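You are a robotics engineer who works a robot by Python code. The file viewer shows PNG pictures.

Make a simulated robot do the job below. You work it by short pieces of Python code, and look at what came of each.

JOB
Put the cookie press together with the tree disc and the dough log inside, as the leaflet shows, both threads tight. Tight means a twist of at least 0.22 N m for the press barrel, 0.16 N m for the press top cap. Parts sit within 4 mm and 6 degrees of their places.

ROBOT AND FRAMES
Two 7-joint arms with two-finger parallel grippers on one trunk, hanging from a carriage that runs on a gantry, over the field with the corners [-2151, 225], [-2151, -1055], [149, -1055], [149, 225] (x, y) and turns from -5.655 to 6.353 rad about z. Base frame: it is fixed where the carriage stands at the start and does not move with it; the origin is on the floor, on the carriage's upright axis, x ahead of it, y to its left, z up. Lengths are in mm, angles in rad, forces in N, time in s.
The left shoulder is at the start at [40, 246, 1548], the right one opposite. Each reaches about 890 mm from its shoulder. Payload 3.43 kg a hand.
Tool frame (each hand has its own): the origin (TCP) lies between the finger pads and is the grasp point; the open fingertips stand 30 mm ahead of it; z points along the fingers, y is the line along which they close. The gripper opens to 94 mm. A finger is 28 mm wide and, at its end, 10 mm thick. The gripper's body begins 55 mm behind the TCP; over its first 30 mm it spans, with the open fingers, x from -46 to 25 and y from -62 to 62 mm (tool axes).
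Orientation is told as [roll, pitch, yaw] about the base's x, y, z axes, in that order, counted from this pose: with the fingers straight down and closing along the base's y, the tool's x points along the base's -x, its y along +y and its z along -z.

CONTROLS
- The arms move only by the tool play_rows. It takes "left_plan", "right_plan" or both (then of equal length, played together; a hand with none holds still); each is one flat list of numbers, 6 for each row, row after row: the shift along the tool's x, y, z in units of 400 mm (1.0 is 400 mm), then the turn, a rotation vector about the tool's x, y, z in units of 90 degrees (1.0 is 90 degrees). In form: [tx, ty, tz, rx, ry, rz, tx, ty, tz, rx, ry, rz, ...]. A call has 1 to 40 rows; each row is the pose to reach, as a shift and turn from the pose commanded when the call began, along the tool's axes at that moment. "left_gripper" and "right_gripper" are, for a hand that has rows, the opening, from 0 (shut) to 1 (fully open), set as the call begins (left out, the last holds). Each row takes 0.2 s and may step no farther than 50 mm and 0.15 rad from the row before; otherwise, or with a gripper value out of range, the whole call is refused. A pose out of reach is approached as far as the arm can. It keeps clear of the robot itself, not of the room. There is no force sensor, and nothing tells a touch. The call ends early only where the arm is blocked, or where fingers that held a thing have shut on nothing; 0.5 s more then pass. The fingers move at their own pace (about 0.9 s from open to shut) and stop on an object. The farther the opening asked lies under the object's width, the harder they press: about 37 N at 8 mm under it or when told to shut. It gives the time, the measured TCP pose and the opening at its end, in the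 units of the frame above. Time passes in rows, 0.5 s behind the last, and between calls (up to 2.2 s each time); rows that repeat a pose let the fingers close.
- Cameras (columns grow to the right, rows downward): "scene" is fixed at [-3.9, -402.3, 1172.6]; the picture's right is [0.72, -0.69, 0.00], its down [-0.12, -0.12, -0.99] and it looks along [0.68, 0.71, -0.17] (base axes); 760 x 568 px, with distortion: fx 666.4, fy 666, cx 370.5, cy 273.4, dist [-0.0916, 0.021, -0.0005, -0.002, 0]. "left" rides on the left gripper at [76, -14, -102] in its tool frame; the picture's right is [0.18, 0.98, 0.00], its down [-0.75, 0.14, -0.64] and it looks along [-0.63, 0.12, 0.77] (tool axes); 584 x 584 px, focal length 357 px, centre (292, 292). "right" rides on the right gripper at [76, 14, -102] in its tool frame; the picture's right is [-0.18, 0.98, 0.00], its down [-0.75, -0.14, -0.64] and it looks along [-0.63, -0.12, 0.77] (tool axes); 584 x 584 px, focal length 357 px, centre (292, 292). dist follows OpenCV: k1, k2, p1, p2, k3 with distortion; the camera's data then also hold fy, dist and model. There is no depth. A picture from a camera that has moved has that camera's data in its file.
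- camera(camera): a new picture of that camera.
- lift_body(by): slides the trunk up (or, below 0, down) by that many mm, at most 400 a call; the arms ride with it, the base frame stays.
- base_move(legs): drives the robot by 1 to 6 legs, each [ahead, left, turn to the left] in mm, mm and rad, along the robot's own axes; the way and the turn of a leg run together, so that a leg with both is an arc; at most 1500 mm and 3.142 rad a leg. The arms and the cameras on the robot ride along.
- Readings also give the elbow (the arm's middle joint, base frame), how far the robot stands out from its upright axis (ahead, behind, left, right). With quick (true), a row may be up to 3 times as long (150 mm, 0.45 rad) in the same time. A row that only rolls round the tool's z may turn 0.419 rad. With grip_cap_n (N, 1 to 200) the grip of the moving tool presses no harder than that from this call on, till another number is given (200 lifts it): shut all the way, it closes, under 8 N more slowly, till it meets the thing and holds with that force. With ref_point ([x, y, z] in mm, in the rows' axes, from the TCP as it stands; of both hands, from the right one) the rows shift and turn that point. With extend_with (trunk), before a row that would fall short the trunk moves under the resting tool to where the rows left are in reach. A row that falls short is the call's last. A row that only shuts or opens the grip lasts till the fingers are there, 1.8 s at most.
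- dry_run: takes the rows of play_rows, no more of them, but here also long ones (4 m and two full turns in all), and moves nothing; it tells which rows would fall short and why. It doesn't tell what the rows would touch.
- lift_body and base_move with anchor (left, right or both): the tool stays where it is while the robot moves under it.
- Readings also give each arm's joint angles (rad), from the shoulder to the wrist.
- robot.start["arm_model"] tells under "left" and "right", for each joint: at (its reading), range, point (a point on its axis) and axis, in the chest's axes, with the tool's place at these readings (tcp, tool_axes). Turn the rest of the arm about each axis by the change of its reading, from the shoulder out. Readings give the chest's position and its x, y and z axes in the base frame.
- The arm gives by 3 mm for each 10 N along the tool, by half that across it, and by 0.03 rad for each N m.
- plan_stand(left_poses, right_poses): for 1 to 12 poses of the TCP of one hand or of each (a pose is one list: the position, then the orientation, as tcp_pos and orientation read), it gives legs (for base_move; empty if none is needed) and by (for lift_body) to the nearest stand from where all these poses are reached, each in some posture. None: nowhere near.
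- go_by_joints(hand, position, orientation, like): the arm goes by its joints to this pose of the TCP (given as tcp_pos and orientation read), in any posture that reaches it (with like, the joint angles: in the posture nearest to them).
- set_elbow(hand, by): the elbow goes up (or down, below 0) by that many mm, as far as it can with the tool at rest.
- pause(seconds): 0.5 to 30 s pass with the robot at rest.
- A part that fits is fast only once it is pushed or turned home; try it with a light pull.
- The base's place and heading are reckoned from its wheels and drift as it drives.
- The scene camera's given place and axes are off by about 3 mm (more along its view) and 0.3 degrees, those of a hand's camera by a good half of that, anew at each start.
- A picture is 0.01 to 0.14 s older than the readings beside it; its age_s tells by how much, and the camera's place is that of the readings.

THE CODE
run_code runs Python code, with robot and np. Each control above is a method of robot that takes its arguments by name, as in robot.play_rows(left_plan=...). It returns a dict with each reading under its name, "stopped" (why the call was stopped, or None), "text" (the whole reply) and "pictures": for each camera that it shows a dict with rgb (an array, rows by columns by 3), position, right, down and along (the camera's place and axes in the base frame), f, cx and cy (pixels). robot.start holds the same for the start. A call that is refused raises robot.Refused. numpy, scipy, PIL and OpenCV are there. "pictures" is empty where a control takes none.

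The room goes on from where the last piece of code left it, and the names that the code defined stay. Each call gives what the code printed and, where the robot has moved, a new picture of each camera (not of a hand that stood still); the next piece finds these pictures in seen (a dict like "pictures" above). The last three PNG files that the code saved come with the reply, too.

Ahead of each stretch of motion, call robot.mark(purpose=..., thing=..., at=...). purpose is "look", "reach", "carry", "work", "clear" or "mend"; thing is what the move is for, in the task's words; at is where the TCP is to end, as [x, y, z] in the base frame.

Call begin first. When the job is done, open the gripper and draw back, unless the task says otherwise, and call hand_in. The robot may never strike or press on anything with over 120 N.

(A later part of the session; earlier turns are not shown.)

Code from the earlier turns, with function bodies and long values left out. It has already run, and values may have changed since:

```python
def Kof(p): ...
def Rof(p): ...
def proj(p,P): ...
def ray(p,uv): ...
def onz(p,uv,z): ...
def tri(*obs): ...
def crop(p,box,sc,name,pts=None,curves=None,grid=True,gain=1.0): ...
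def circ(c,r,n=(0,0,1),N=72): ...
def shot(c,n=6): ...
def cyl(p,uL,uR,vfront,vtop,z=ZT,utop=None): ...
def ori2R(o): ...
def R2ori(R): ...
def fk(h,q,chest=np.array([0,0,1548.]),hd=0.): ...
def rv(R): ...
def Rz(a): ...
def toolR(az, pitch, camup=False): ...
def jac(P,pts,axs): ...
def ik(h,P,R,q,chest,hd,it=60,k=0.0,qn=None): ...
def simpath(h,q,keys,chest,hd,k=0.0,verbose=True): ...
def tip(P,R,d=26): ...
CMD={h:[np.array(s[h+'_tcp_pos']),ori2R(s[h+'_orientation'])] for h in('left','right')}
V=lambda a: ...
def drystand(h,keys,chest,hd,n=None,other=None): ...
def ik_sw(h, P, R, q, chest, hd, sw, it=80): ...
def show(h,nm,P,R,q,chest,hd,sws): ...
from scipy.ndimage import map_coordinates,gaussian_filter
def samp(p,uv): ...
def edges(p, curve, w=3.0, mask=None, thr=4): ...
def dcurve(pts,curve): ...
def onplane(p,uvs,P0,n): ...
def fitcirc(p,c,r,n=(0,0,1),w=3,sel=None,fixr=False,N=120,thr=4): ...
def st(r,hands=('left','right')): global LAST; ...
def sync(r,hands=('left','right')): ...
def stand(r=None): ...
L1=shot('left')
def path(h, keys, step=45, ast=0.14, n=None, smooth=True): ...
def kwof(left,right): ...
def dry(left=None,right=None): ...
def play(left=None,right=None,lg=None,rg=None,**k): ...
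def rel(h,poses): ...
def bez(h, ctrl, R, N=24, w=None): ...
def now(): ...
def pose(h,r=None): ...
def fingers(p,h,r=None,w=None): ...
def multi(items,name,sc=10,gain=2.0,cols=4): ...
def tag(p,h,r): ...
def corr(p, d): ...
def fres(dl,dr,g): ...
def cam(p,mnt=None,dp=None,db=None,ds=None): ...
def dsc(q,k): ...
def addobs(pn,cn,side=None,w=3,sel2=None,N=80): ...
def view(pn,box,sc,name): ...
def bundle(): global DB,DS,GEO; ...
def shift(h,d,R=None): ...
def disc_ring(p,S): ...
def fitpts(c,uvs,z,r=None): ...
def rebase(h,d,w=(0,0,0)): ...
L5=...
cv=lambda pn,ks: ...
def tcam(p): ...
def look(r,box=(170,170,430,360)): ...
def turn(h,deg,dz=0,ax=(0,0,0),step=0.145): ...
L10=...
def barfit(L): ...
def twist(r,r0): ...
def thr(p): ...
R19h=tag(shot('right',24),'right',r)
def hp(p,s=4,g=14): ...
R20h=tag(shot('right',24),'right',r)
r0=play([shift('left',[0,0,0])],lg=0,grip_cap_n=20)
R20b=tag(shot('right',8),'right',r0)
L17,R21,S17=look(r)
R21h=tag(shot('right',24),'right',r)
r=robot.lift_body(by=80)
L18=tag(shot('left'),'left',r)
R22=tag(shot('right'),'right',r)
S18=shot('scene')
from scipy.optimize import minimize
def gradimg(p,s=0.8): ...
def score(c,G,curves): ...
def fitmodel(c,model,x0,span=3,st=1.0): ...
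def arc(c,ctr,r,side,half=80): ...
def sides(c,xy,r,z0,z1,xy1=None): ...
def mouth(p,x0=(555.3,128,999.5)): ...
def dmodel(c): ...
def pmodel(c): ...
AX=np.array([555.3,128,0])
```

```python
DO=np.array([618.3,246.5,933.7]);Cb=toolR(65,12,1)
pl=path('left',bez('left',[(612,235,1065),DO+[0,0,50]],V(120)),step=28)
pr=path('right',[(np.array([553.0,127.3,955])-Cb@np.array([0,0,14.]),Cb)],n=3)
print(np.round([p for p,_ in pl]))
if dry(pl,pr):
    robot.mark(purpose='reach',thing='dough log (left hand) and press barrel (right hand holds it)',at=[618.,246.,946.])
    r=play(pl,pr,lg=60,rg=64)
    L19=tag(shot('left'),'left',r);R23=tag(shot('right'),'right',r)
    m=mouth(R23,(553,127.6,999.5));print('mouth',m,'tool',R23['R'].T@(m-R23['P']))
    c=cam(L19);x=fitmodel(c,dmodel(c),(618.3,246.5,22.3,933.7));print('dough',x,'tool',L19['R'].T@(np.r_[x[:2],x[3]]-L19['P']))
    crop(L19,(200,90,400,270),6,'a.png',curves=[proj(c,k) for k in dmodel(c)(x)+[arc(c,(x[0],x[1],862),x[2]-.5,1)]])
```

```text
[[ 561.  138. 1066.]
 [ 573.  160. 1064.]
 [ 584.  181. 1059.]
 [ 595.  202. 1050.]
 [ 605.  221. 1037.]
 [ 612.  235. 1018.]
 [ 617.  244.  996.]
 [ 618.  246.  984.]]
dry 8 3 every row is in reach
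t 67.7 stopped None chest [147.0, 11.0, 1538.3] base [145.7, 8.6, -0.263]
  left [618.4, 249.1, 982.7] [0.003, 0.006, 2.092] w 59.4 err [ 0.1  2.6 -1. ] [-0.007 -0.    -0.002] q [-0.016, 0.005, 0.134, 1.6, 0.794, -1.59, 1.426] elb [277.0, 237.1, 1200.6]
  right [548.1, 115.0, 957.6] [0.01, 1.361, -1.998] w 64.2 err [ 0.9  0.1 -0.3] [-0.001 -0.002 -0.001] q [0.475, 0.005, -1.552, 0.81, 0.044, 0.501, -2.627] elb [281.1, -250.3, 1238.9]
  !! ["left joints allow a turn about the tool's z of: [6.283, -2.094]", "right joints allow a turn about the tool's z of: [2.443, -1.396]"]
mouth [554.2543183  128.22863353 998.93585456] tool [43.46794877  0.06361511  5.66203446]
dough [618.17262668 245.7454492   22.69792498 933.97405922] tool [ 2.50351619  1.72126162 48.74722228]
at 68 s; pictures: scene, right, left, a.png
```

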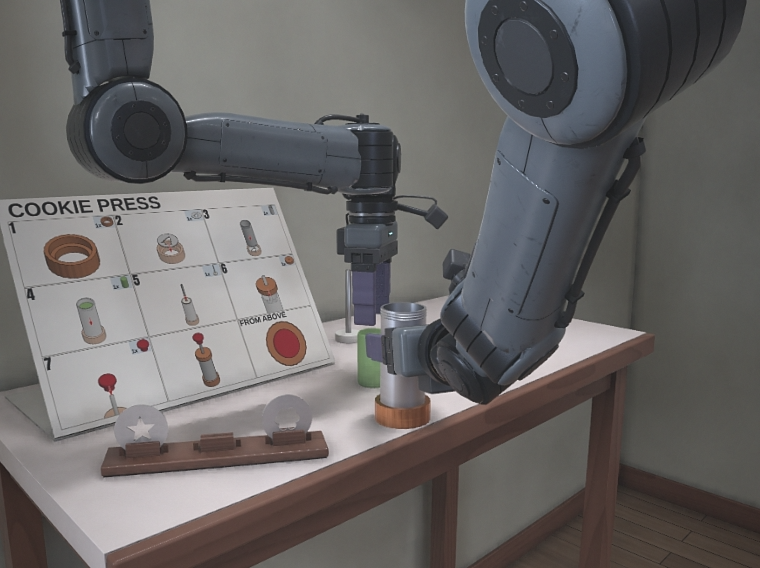

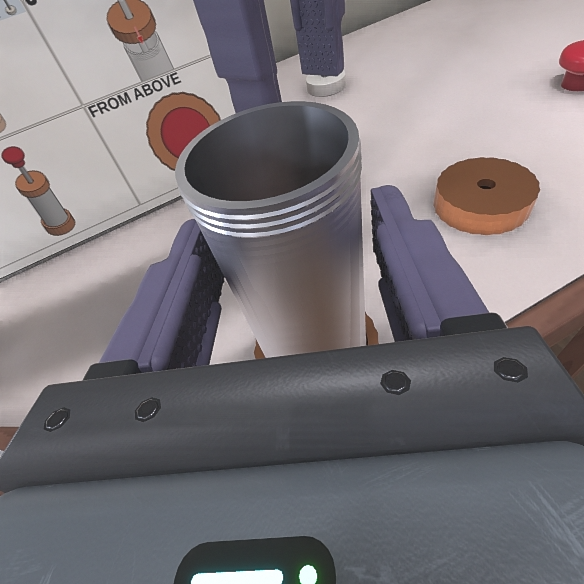

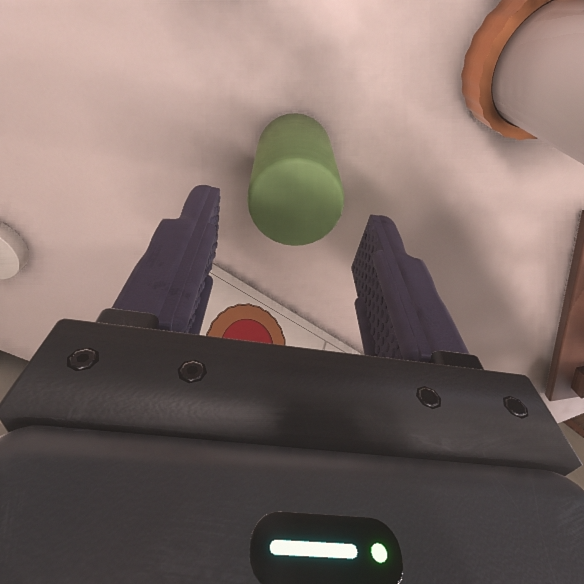

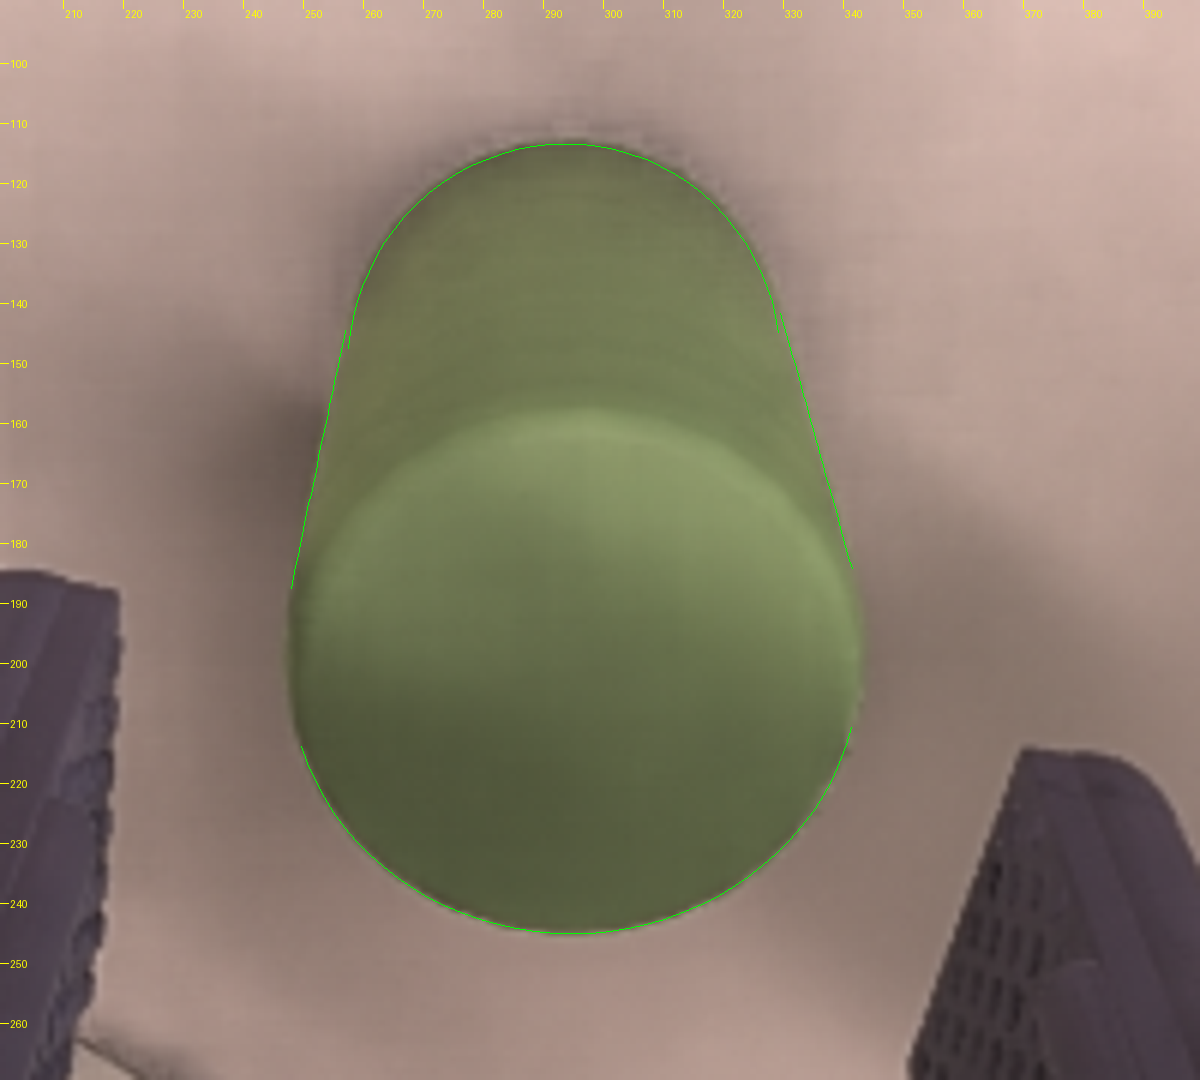

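```python
pl=path('left',[((618.2,244.5,947.5),V(120))],step=14)
r=play(pl,[shift('right',[0,0,0])],rg=0,grip_cap_n=200)
L20=tag(shot('left',4),'left',r);c=cam(L20);x=fitmodel(c,dmodel(c),(618.3,246,22.6,933.9));t=L20['R'].T@(np.r_[x[:2],x[3]]-L20['P']);print('dough',x,'tool',t)
if abs(t[0])<3 and abs(t[1])<3:
    r=play([shift('left',0.7*CMD['left'][1]@np.array([t[0],t[1],0]))],lg=0,grip_cap_n=9)
    L21=tag(shot('left',4),'left',r);c=cam(L21);x=fitmodel(c,dmodel(c),(618.3,246,22.6,933.9));t=L21['R'].T@(np.r_[x[:2],x[3]]-L21['P']);print('dough',x,'tool',t)
    R24=tag(shot('right'),'right',r);MO=mouth(R24,(554,128,999.3));print('mouth',MO)
```

```text
t 69.1 stopped None chest [146.9, 11.0, 1538.3] base [145.7, 8.6, -0.263]
  left [618.5, 245.1, 945.5] [0.005, 0.004, 2.09] w 59.4 err [ 0.3  0.6 -2. ] [-0.006  0.002 -0.004] q [0.021, -0.08, 0.234, 1.484, 0.74, -1.456, 1.384] elb [279.8, 208.6, 1198.7]
  right [547.7, 113.8, 955.9] [0.002, 1.361, -2.008] w 53.4 err [ 0.5 -1.1 -2. ] [-0.    -0.    -0.003] q [0.475, 0.003, -1.552, 0.805, 0.044, 0.503, -2.625] elb [279.8, -247.2, 1236.4]
  !! ["left joints allow a turn about the tool's z of: [6.283, -1.222]", "right joints allow a turn about the tool's z of: [2.443, -1.396]"]
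dough [618.01463469 244.99854993  22.5778441  934.14549121] tool [-0.19816915  0.41496495 11.35602371]
t 70.7 stopped None chest [147.0, 11.0, 1538.3] base [145.7, 8.6, -0.263]
  left [618.0, 245.1, 945.9] [0.005, 0.004, 2.09] w 43.2 err [ 0.1  0.6 -1.6] [-0.006  0.002 -0.004] q [0.021, -0.079, 0.23, 1.485, 0.742, -1.459, 1.384] elb [279.8, 208.6, 1198.7]
  !! ["left joints allow a turn about the tool's z of: [6.283, -1.222]"]
dough [618.10375777 245.03376696  22.55189559 934.29986524] tool [ 0.06258666 -0.11522134 11.6000468 ]
mouth [554.16541586 127.11387552 997.9545716 ]
at 71 s; pictures: scene, right, left
```

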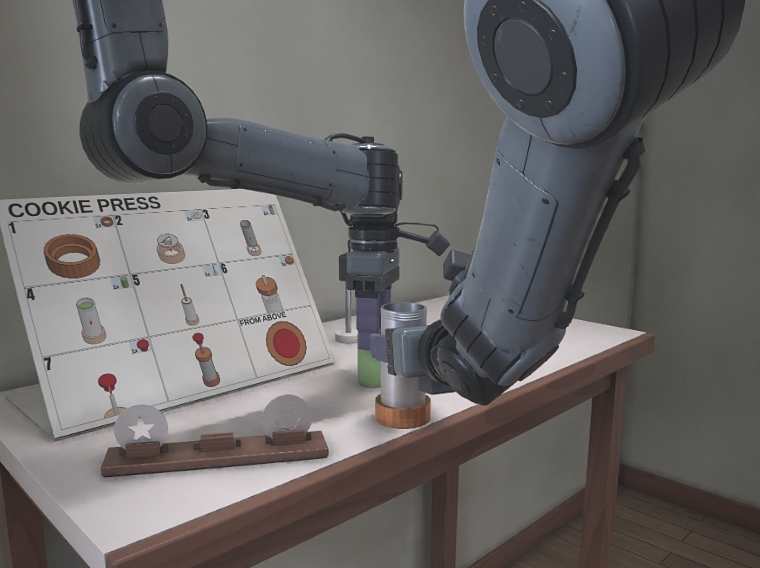

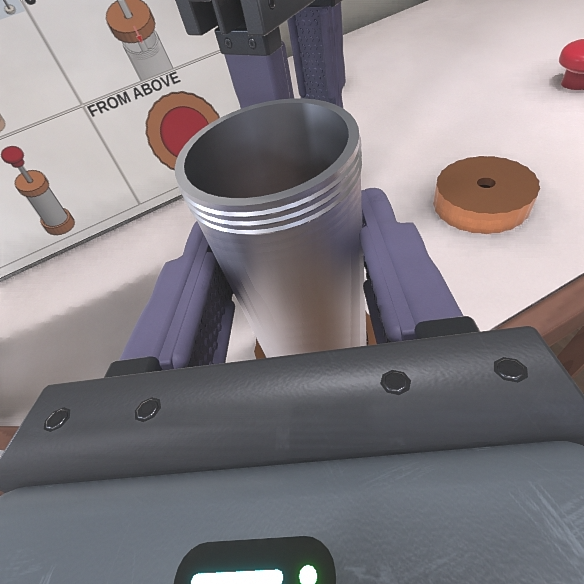

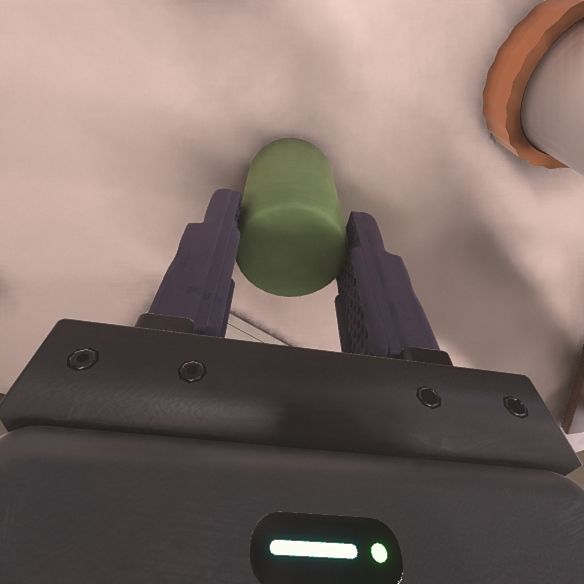

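```python
AX=np.array([554.6,127.2,0])
pl=path('left',bez('left',[(618,245,1090),(615,240,1120),(560,138,1118),AX+[0,0,1091.5]],V(120)),step=30)
print(np.round([np.r_[p,np.linalg.norm((p-AX)[:2]),p[2]-85.5] for p,_ in pl]))
if dry(pl):
    robot.mark(purpose='carry',thing='dough log',at=[554.6,127.2,1032.])
    r=play(pl)
    L22=tag(shot('left'),'left',r);R25=tag(shot('right'),'right',r);S19=shot('scene')
    P,R=pose('left');Db=P+R@np.array([0.3,-0.3,85.5]);print(Db)
    for p,box,n in((L22,(210,90,380,260),'a.png'),(R25,(130,20,400,240),'b.png'),(S19,(365,260,445,330),'c.png')):
        c=cam(p);crop(p,box,6 if p is not S19 else 14,n,curves=[proj(c,k) for k in[arc(c,Db+[0,0,1.6],22.1,1),circ((554.3,127.3,998.7),23.95),circ((554.3,127.3,998.7),26.85)]+sides(c,Db,22.6,Db[2]+3,Db[2]+40)])
```

```text
[[ 618.  244.  962.  133.  877.]
 [ 618.  244.  991.  133.  906.]
 [ 617.  243. 1021.  131.  935.]
 [ 615.  239. 1050.  127.  964.]
 [ 610.  230. 1077.  116.  991.]
 [ 600.  212. 1098.   96. 1012.]
 [ 587.  188. 1107.   68. 1022.]
 [ 573.  162. 1108.   39. 1023.]
 [ 560.  137. 1101.   11. 1015.]
 [ 555.  127. 1092.    0. 1006.]]
dry 10 0 every row is in reach
t 73.2 stopped None chest [146.9, 11.0, 1538.3] base [145.7, 8.6, -0.263]
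  left [555.6, 127.1, 1092.0] [-0.001, 0.002, 2.091] w 43.2 err [ 1.  -0.1  0.5] [-0.001 -0.002 -0.003] q [-0.044, 0.328, -0.466, 2.019, 0.833, -1.943, 2.056] elb [286.1, 327.6, 1213.6]
  !! ["left joints allow a turn about the tool's z of: [2.094, -1.047]"]
[ 556.16861823  126.8829214  1006.50111375]
at 73 s; pictures: scene, left, a.png, b.png, c.png
```

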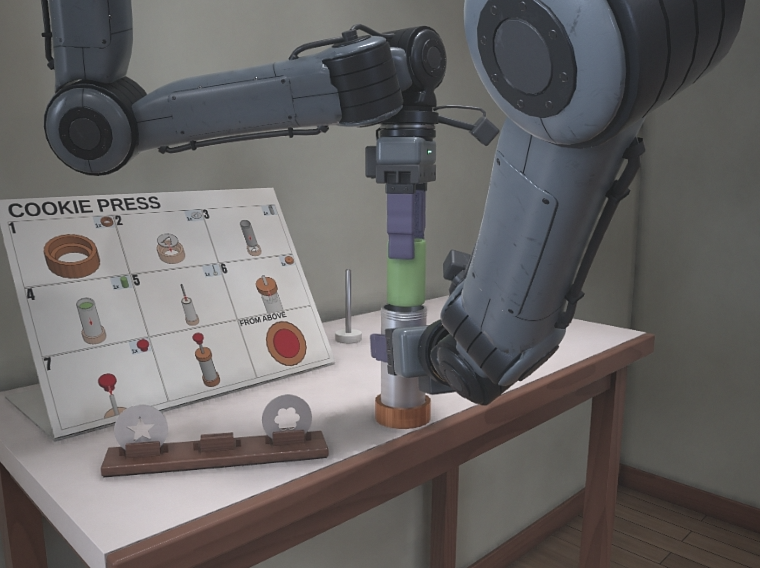

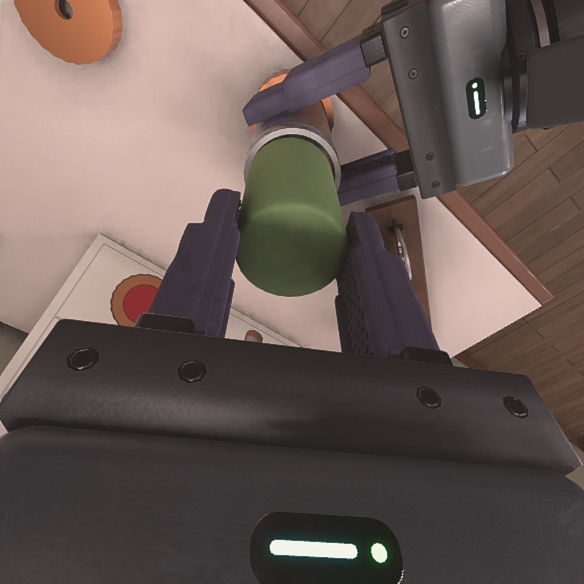

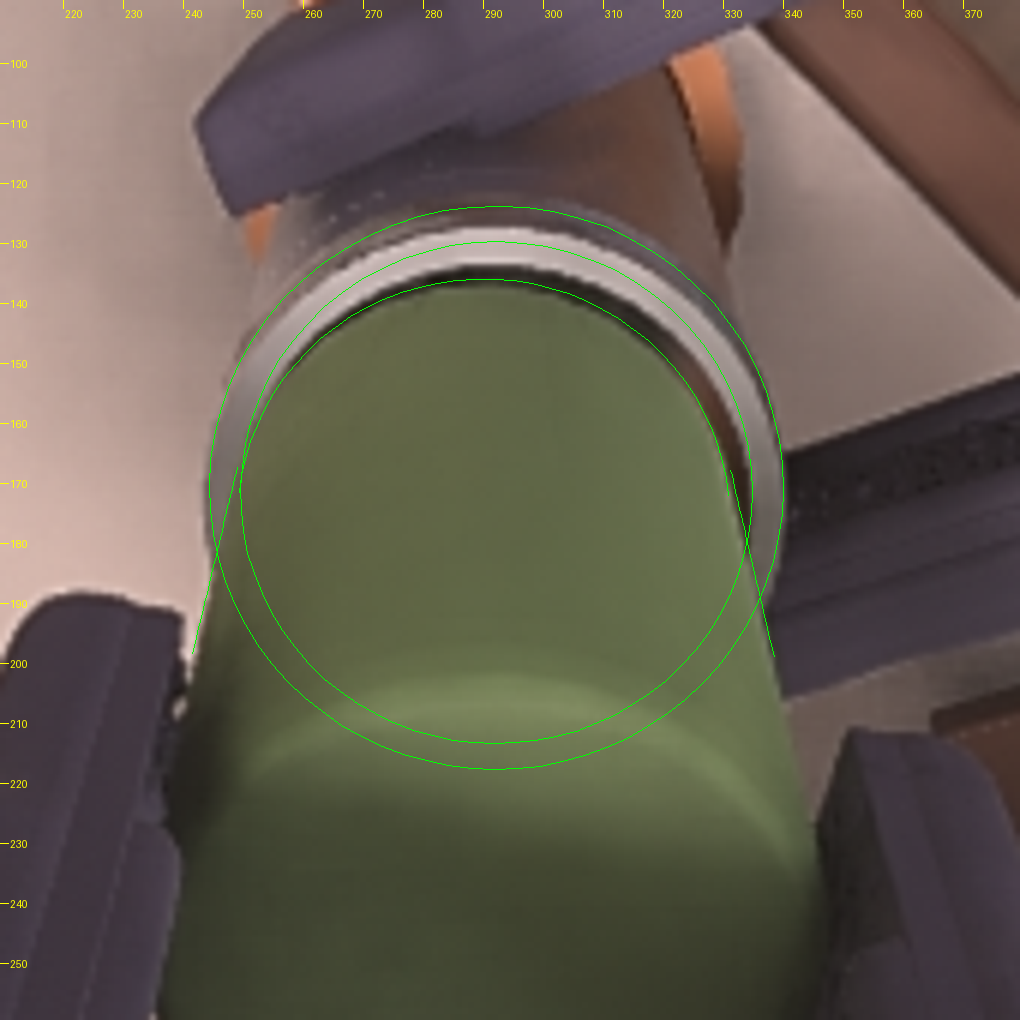

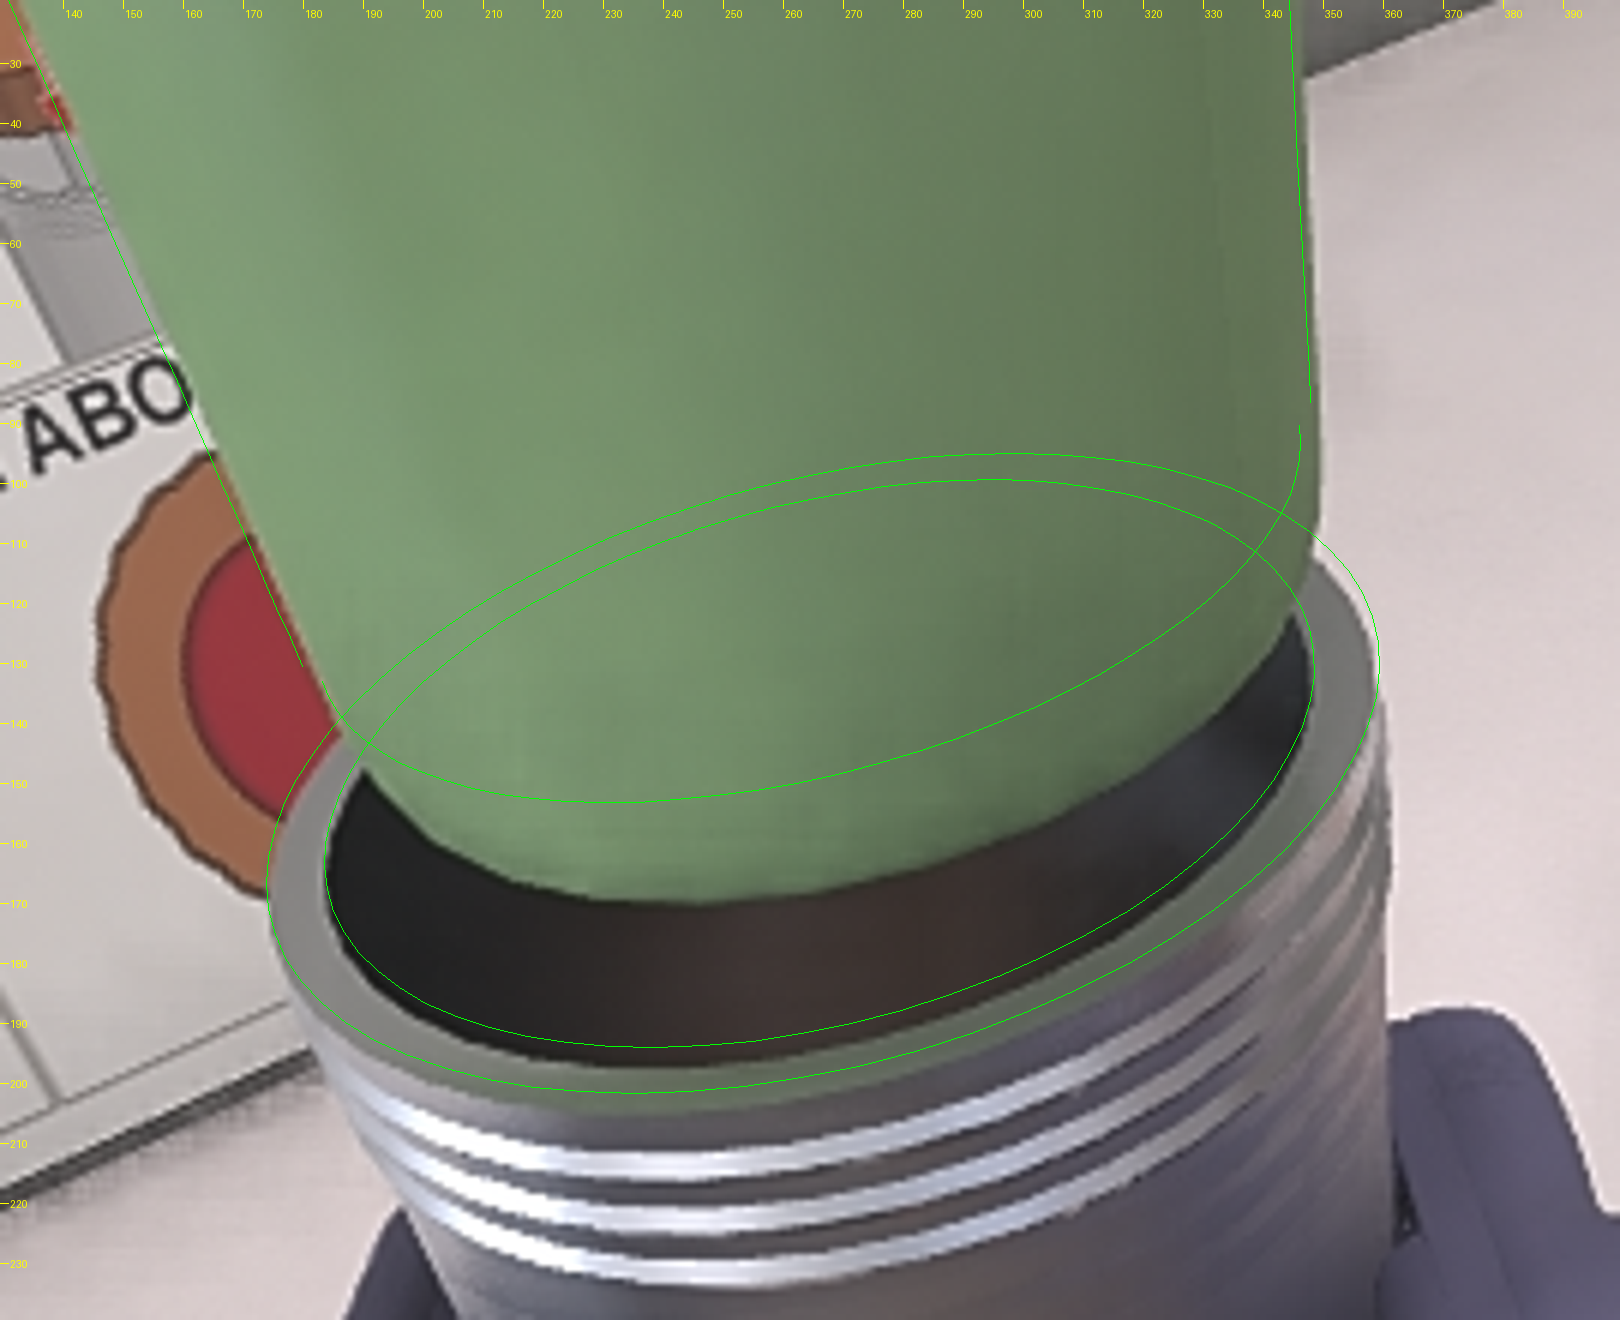

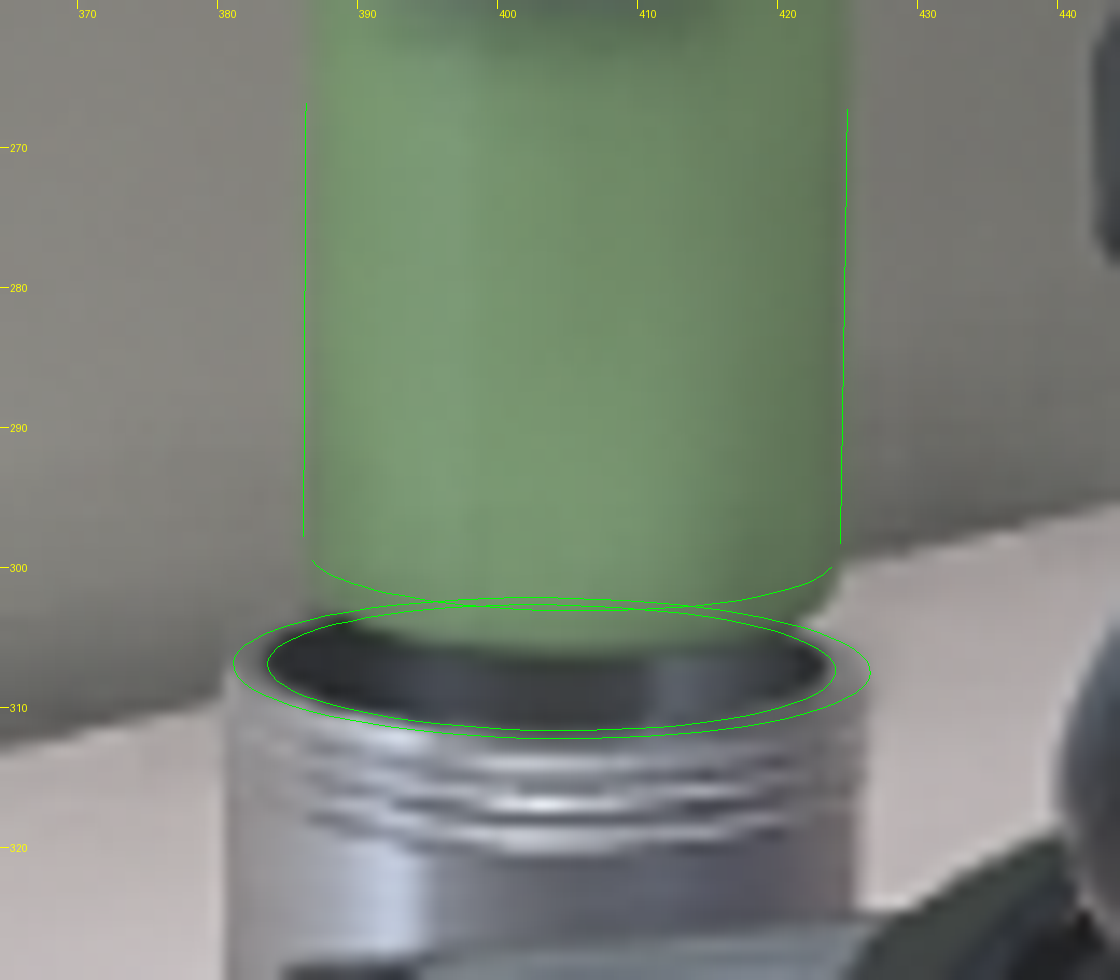

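```python
def lat(c,x):
    v=np.array(x[:2])-c['position'][:2];v/=np.linalg.norm(v);return np.array([v[1],-v[0]])
def fitlat(c,model,x0,r0,span=5):
    # sideways place and radius of an upright cylinder; the depth stays
    n=lat(c,x0);x0=np.array(x0[:2],float);G=gradimg(c)
    f=lambda u:-score(c,G,model(x0+n*u[0],u[1]))
    b=min(([t,r0] for t in np.arange(-span,span,.25)),key=f)
    o=minimize(f,b,method='Nelder-Mead',options=dict(initial_simplex=np.vstack([b,b+0.2*np.eye(2)]),xatol=.005));return x0+n*o.x[0],o.x[1]
def solve(rows):
    A_=np.array([n for n,d in rows]);b=np.array([d for n,d in rows]);x=np.linalg.lstsq(A_,b,rcond=None)[0];print('offset',np.round(x,2),'res',np.round(A_@x-b,2));return x
rows=[]
for p in(L22,R25,S19):
    c=cam(p)
    if p is S19: m=fitlat(c,lambda x,r:sides(c,x,r,988,997),(554.3,127.3),27.2)[0]
    else: m=fitmodel(c,lambda x:[arc(c,x,23.95,1,85),arc(c,x,26.85,1,90)],(554.3,127.3,998.7))
    d,rr=fitlat(c,lambda x,r:sides(c,x,r,1008,1030),m,22.55);n=lat(c,m);rows.append((n,n@(d-m[:2])));print(m,d,rr,rows[-1])
off=solve(rows)
```

```text
[ 553.91225062  128.20291931 1001.82117085] [554.74269515 128.9165548 ] 23.189124361149844 (array([0.75843202, 0.65175215]), np.float64(1.0949491953528492))
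[553.97075715 127.12412327 997.94495559] [556.38567039 126.38637538] 22.517175456776755 (array([ 0.95636731, -0.29216701]), np.float64(2.5250896793731514))
[553.62183326 128.01512129] [555.41463929 126.12946873] 22.84411845803261 (array([ 0.68903952, -0.72472377]), np.float64(2.6018914252519716))
offset [ 2.39 -1.19] res [-0.05  0.11 -0.09]
at 73 s; pictures: none, as the robot has not moved
```

```python
r=play([shift('left',[-2.4,1.2,-0.5]),shift('left',[-2.4,1.2,-3]),shift('left',[-2.4,1.2,-9])])
R26=tag(shot('right',3),'right',r);L23=tag(shot('left',3),'left',r)
c=cam(R26);m=fitmodel(c,lambda x:[arc(c,x,23.95,1,85),arc(c,x,26.85,1,90)],(554,127.1,998));d,rr=fitlat(c,lambda x,r:sides(c,x,r,1004,1025),m,22.55);print(m,d,rr,lat(c,m)@(d-m[:2]))
if abs(lat(c,m)@(d-m[:2]))<1.2 and abs(rr-22.7)<0.35:
    r=play(path('left',[shift('left',[0,0,-47.5])],step=14))
```

```text
t 74.1 stopped None chest [146.9, 10.9, 1538.3] base [145.7, 8.6, -0.263]
  left [551.3, 128.3, 1081.3] [0.001, 0.002, 2.091] w 43.2 err [-0.9 -0.1 -1.2] [-0.002 -0.    -0.003] q [-0.066, 0.319, -0.459, 2.014, 0.841, -1.918, 2.037] elb [279.6, 324.3, 1210.8]
  !! ["left joints allow a turn about the tool's z of: [2.094, -1.047]"]
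[553.89777417 127.15182132 998.06273388] [551.67685679 127.83072576] 22.490496365819116 -2.322366307489563
at 74 s; pictures: scene, left
```

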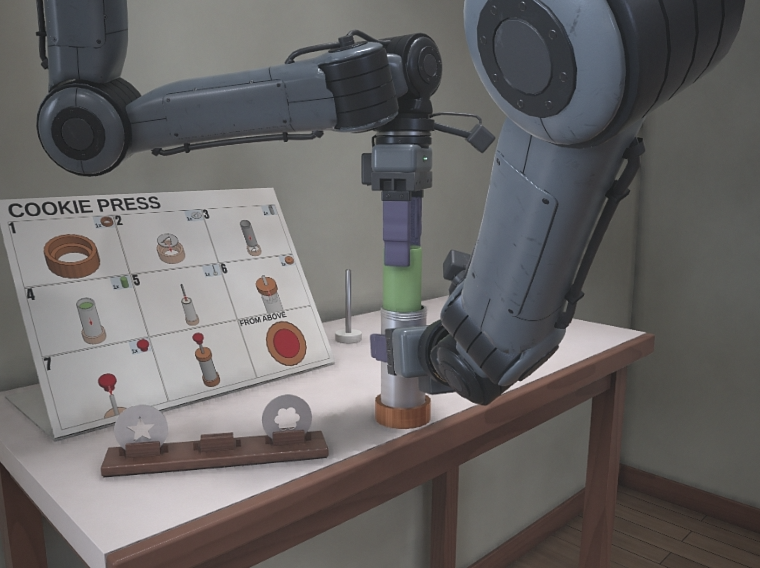

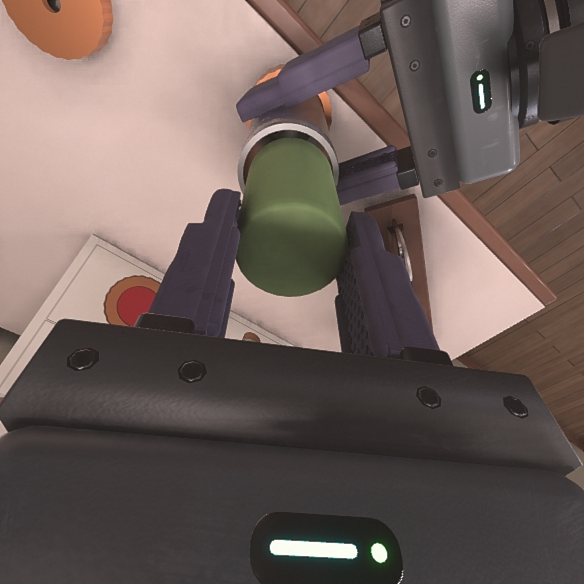

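```python
S20=shot('scene')
crop(R26,(130,20,400,240),5,'a.png');crop(S20,(365,260,445,330),12,'b.png')
multi([(L22,(220,110,360,310)),(L23,(220,110,360,310))],'c.png',sc=5,gain=1.3)
```

```text
at 74 s; pictures: a.png, b.png, c.png
```

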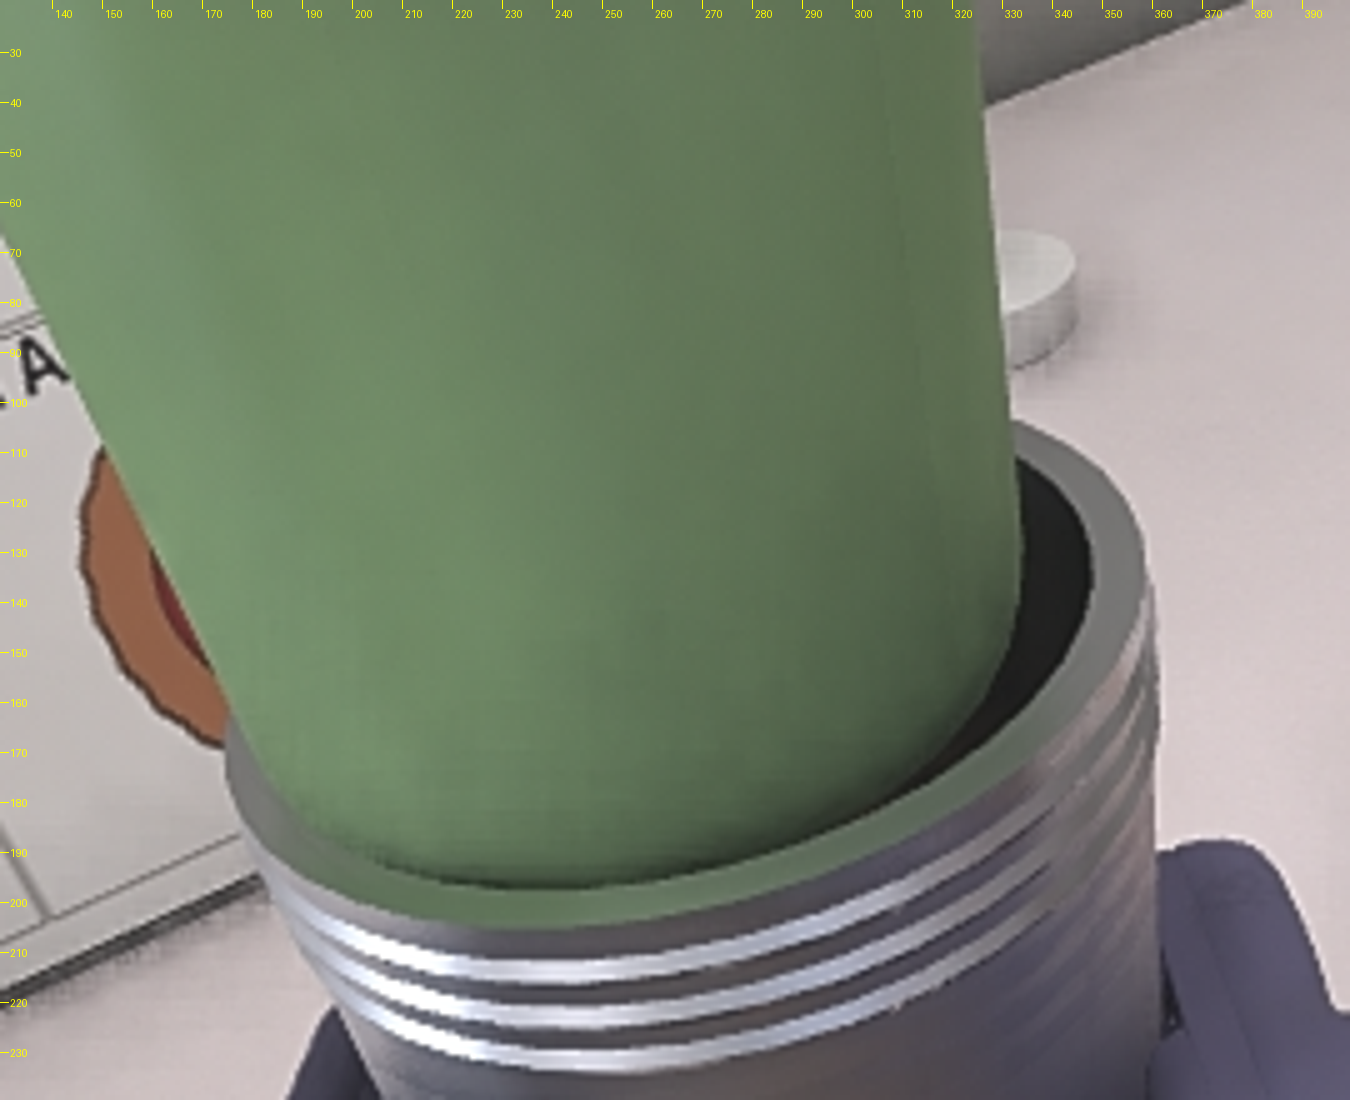

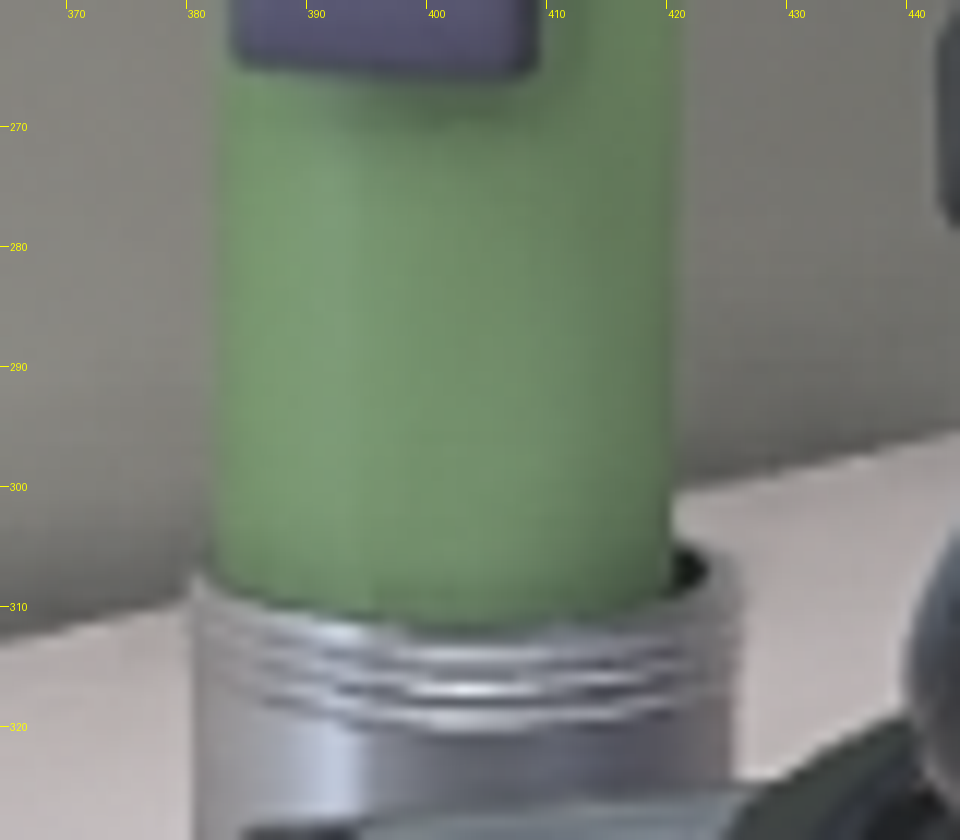

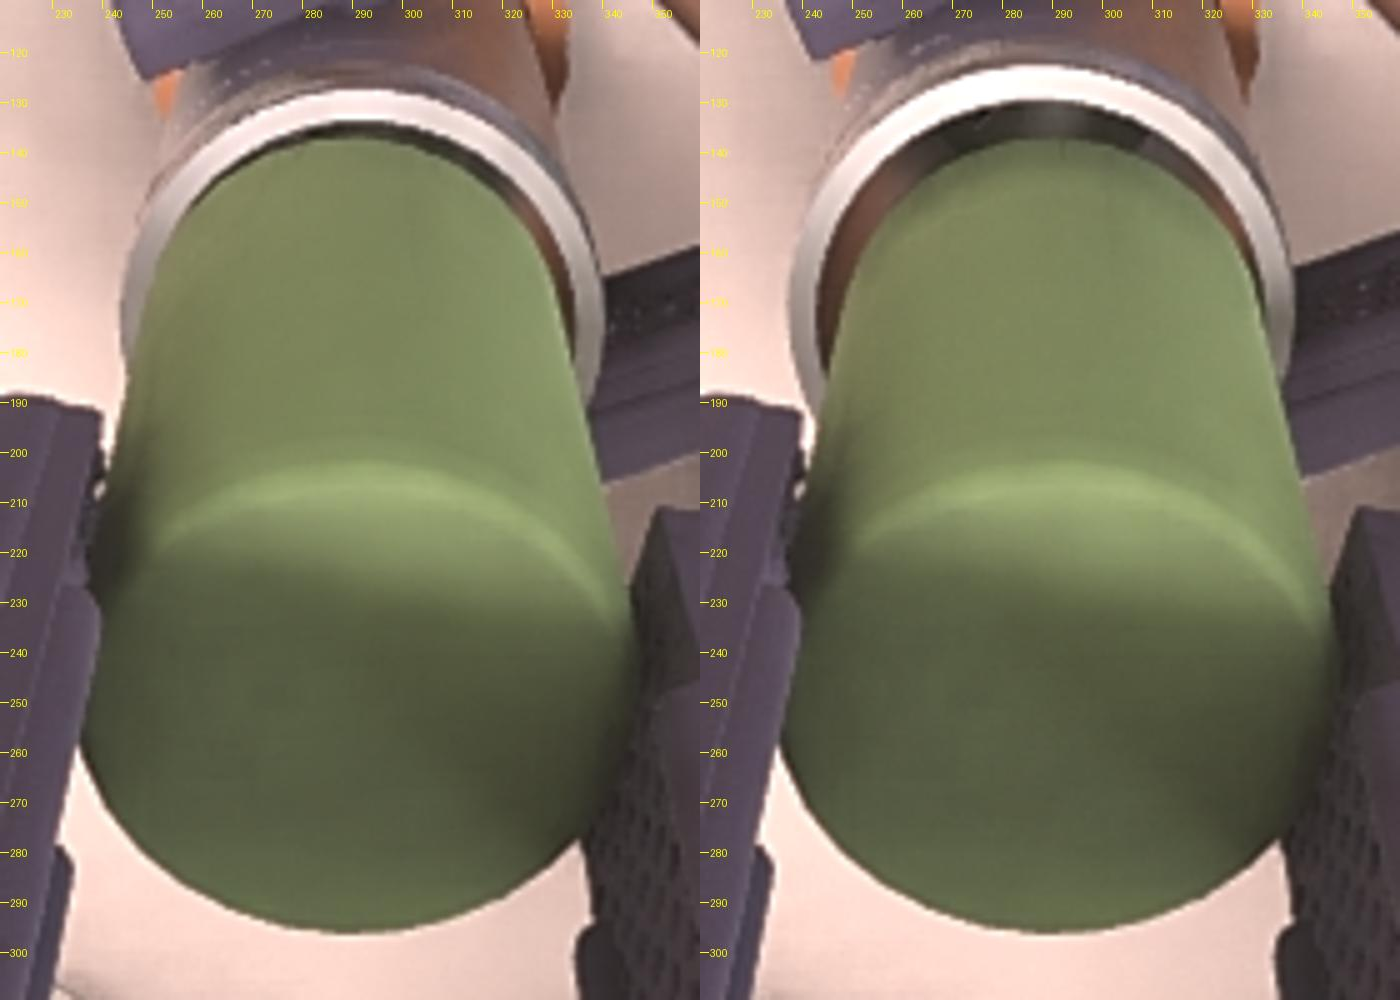

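```python
r=play(path('left',[shift('left',[1.5,-0.5,-2]),shift('left',[1.5,-0.5,-46])],step=14))
R27=tag(shot('right',3),'right',r);crop(R27,(100,0,420,240),4,'a.png')
```

```text
t 75.5 stopped None chest [146.9, 11.0, 1538.3] base [145.7, 8.6, -0.263]
  left [553.3, 128.0, 1037.0] [0.001, 0.002, 2.091] w 43.2 err [-0.4  0.1  0.5] [-0.002 -0.    -0.003] q [-0.103, 0.213, -0.398, 1.887, 0.862, -1.777, 1.925] elb [258.1, 295.3, 1203.0]
  !! ["left joints allow a turn about the tool's z of: [4.712, -1.222]"]
at 76 s; pictures: scene, left, a.png
```

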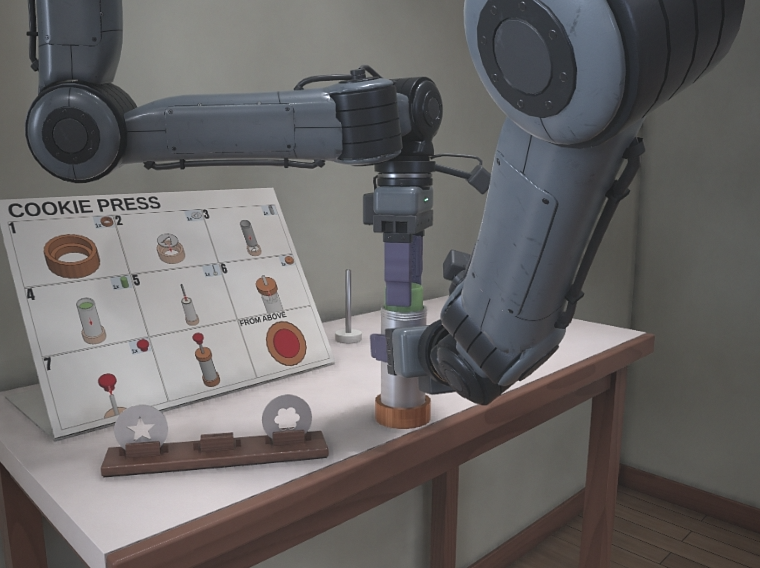

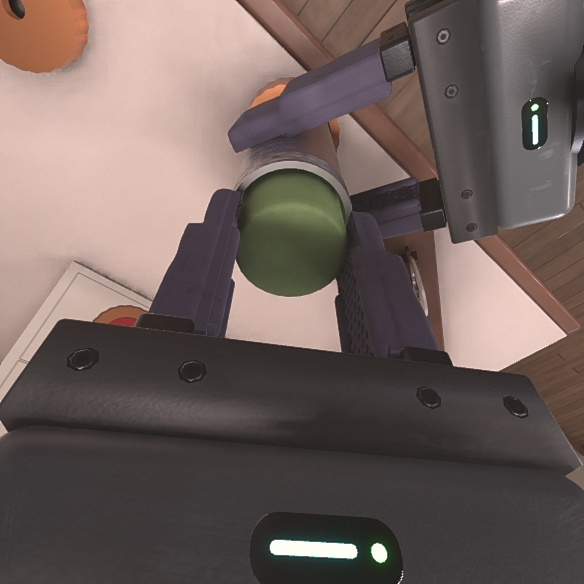

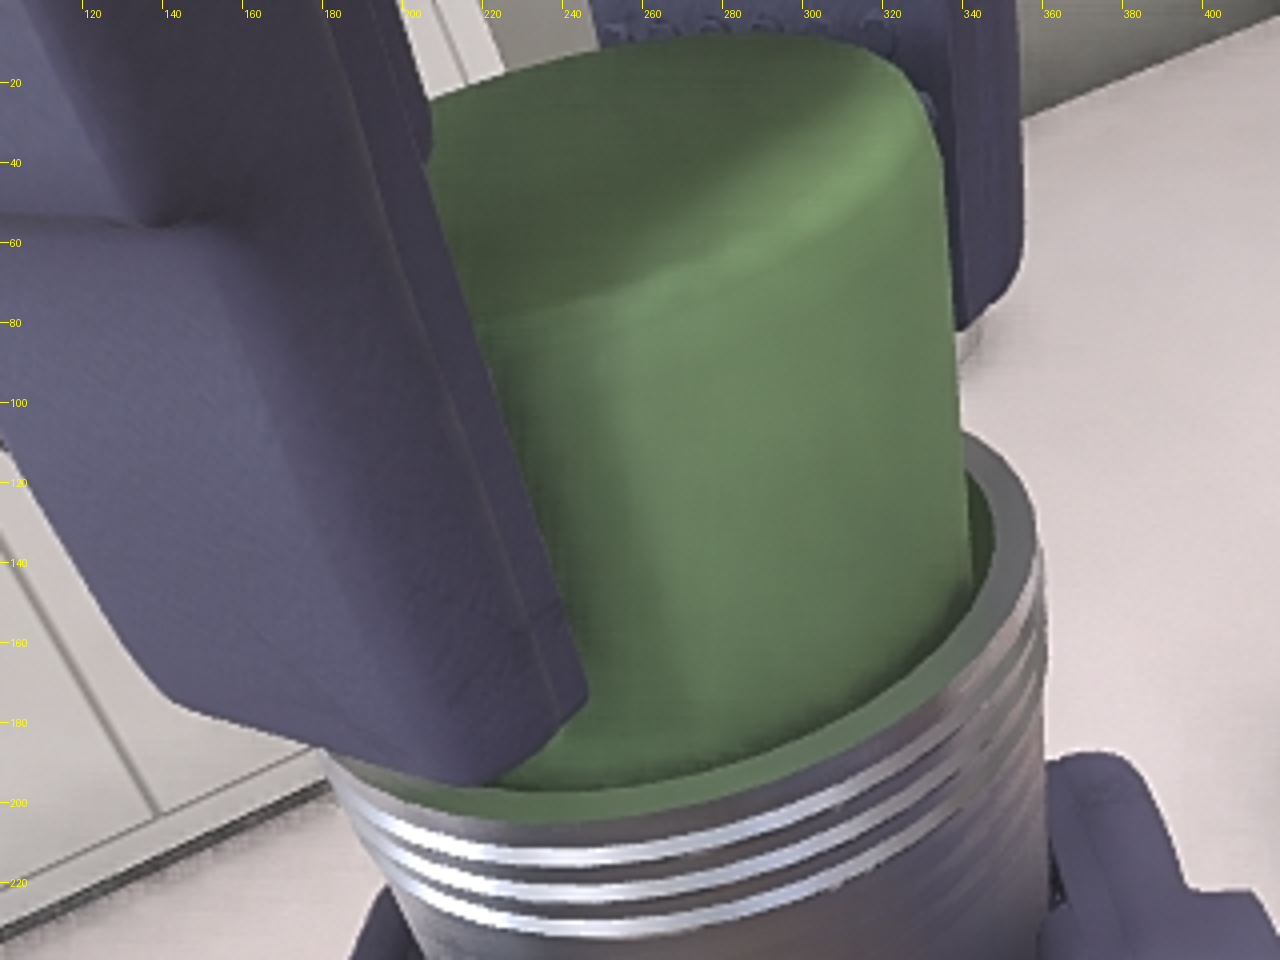

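```python
r=play([shift('left',[0,0,-2])],lg=54)
L24=tag(shot('left',4),'left',r);R28=tag(shot('right',4),'right',r)
c=cam(L24);m=mouth(L24,(554,127.5,1001));print(m)
crop(L24,(210,130,380,290),6,'a.png',gain=1.6,curves=[proj(c,circ((m[0],m[1],m[2]-125+73),22))])
```

```text
t 76.3 stopped None chest [146.9, 11.0, 1538.3] base [145.7, 8.6, -0.263]
  left [552.8, 127.6, 1034.4] [0.001, 0.002, 2.091] w 54.3 err [-0.9 -0.3 -0.1] [-0.002 -0.    -0.003] q [-0.108, 0.208, -0.394, 1.883, 0.864, -1.77, 1.92] elb [257.0, 294.5, 1200.6]
  !! ["left joints allow a turn about the tool's z of: [4.712, -1.396]"]
[553.75802603 127.01770735 999.79387982]
at 76 s; pictures: scene, left, a.png
```

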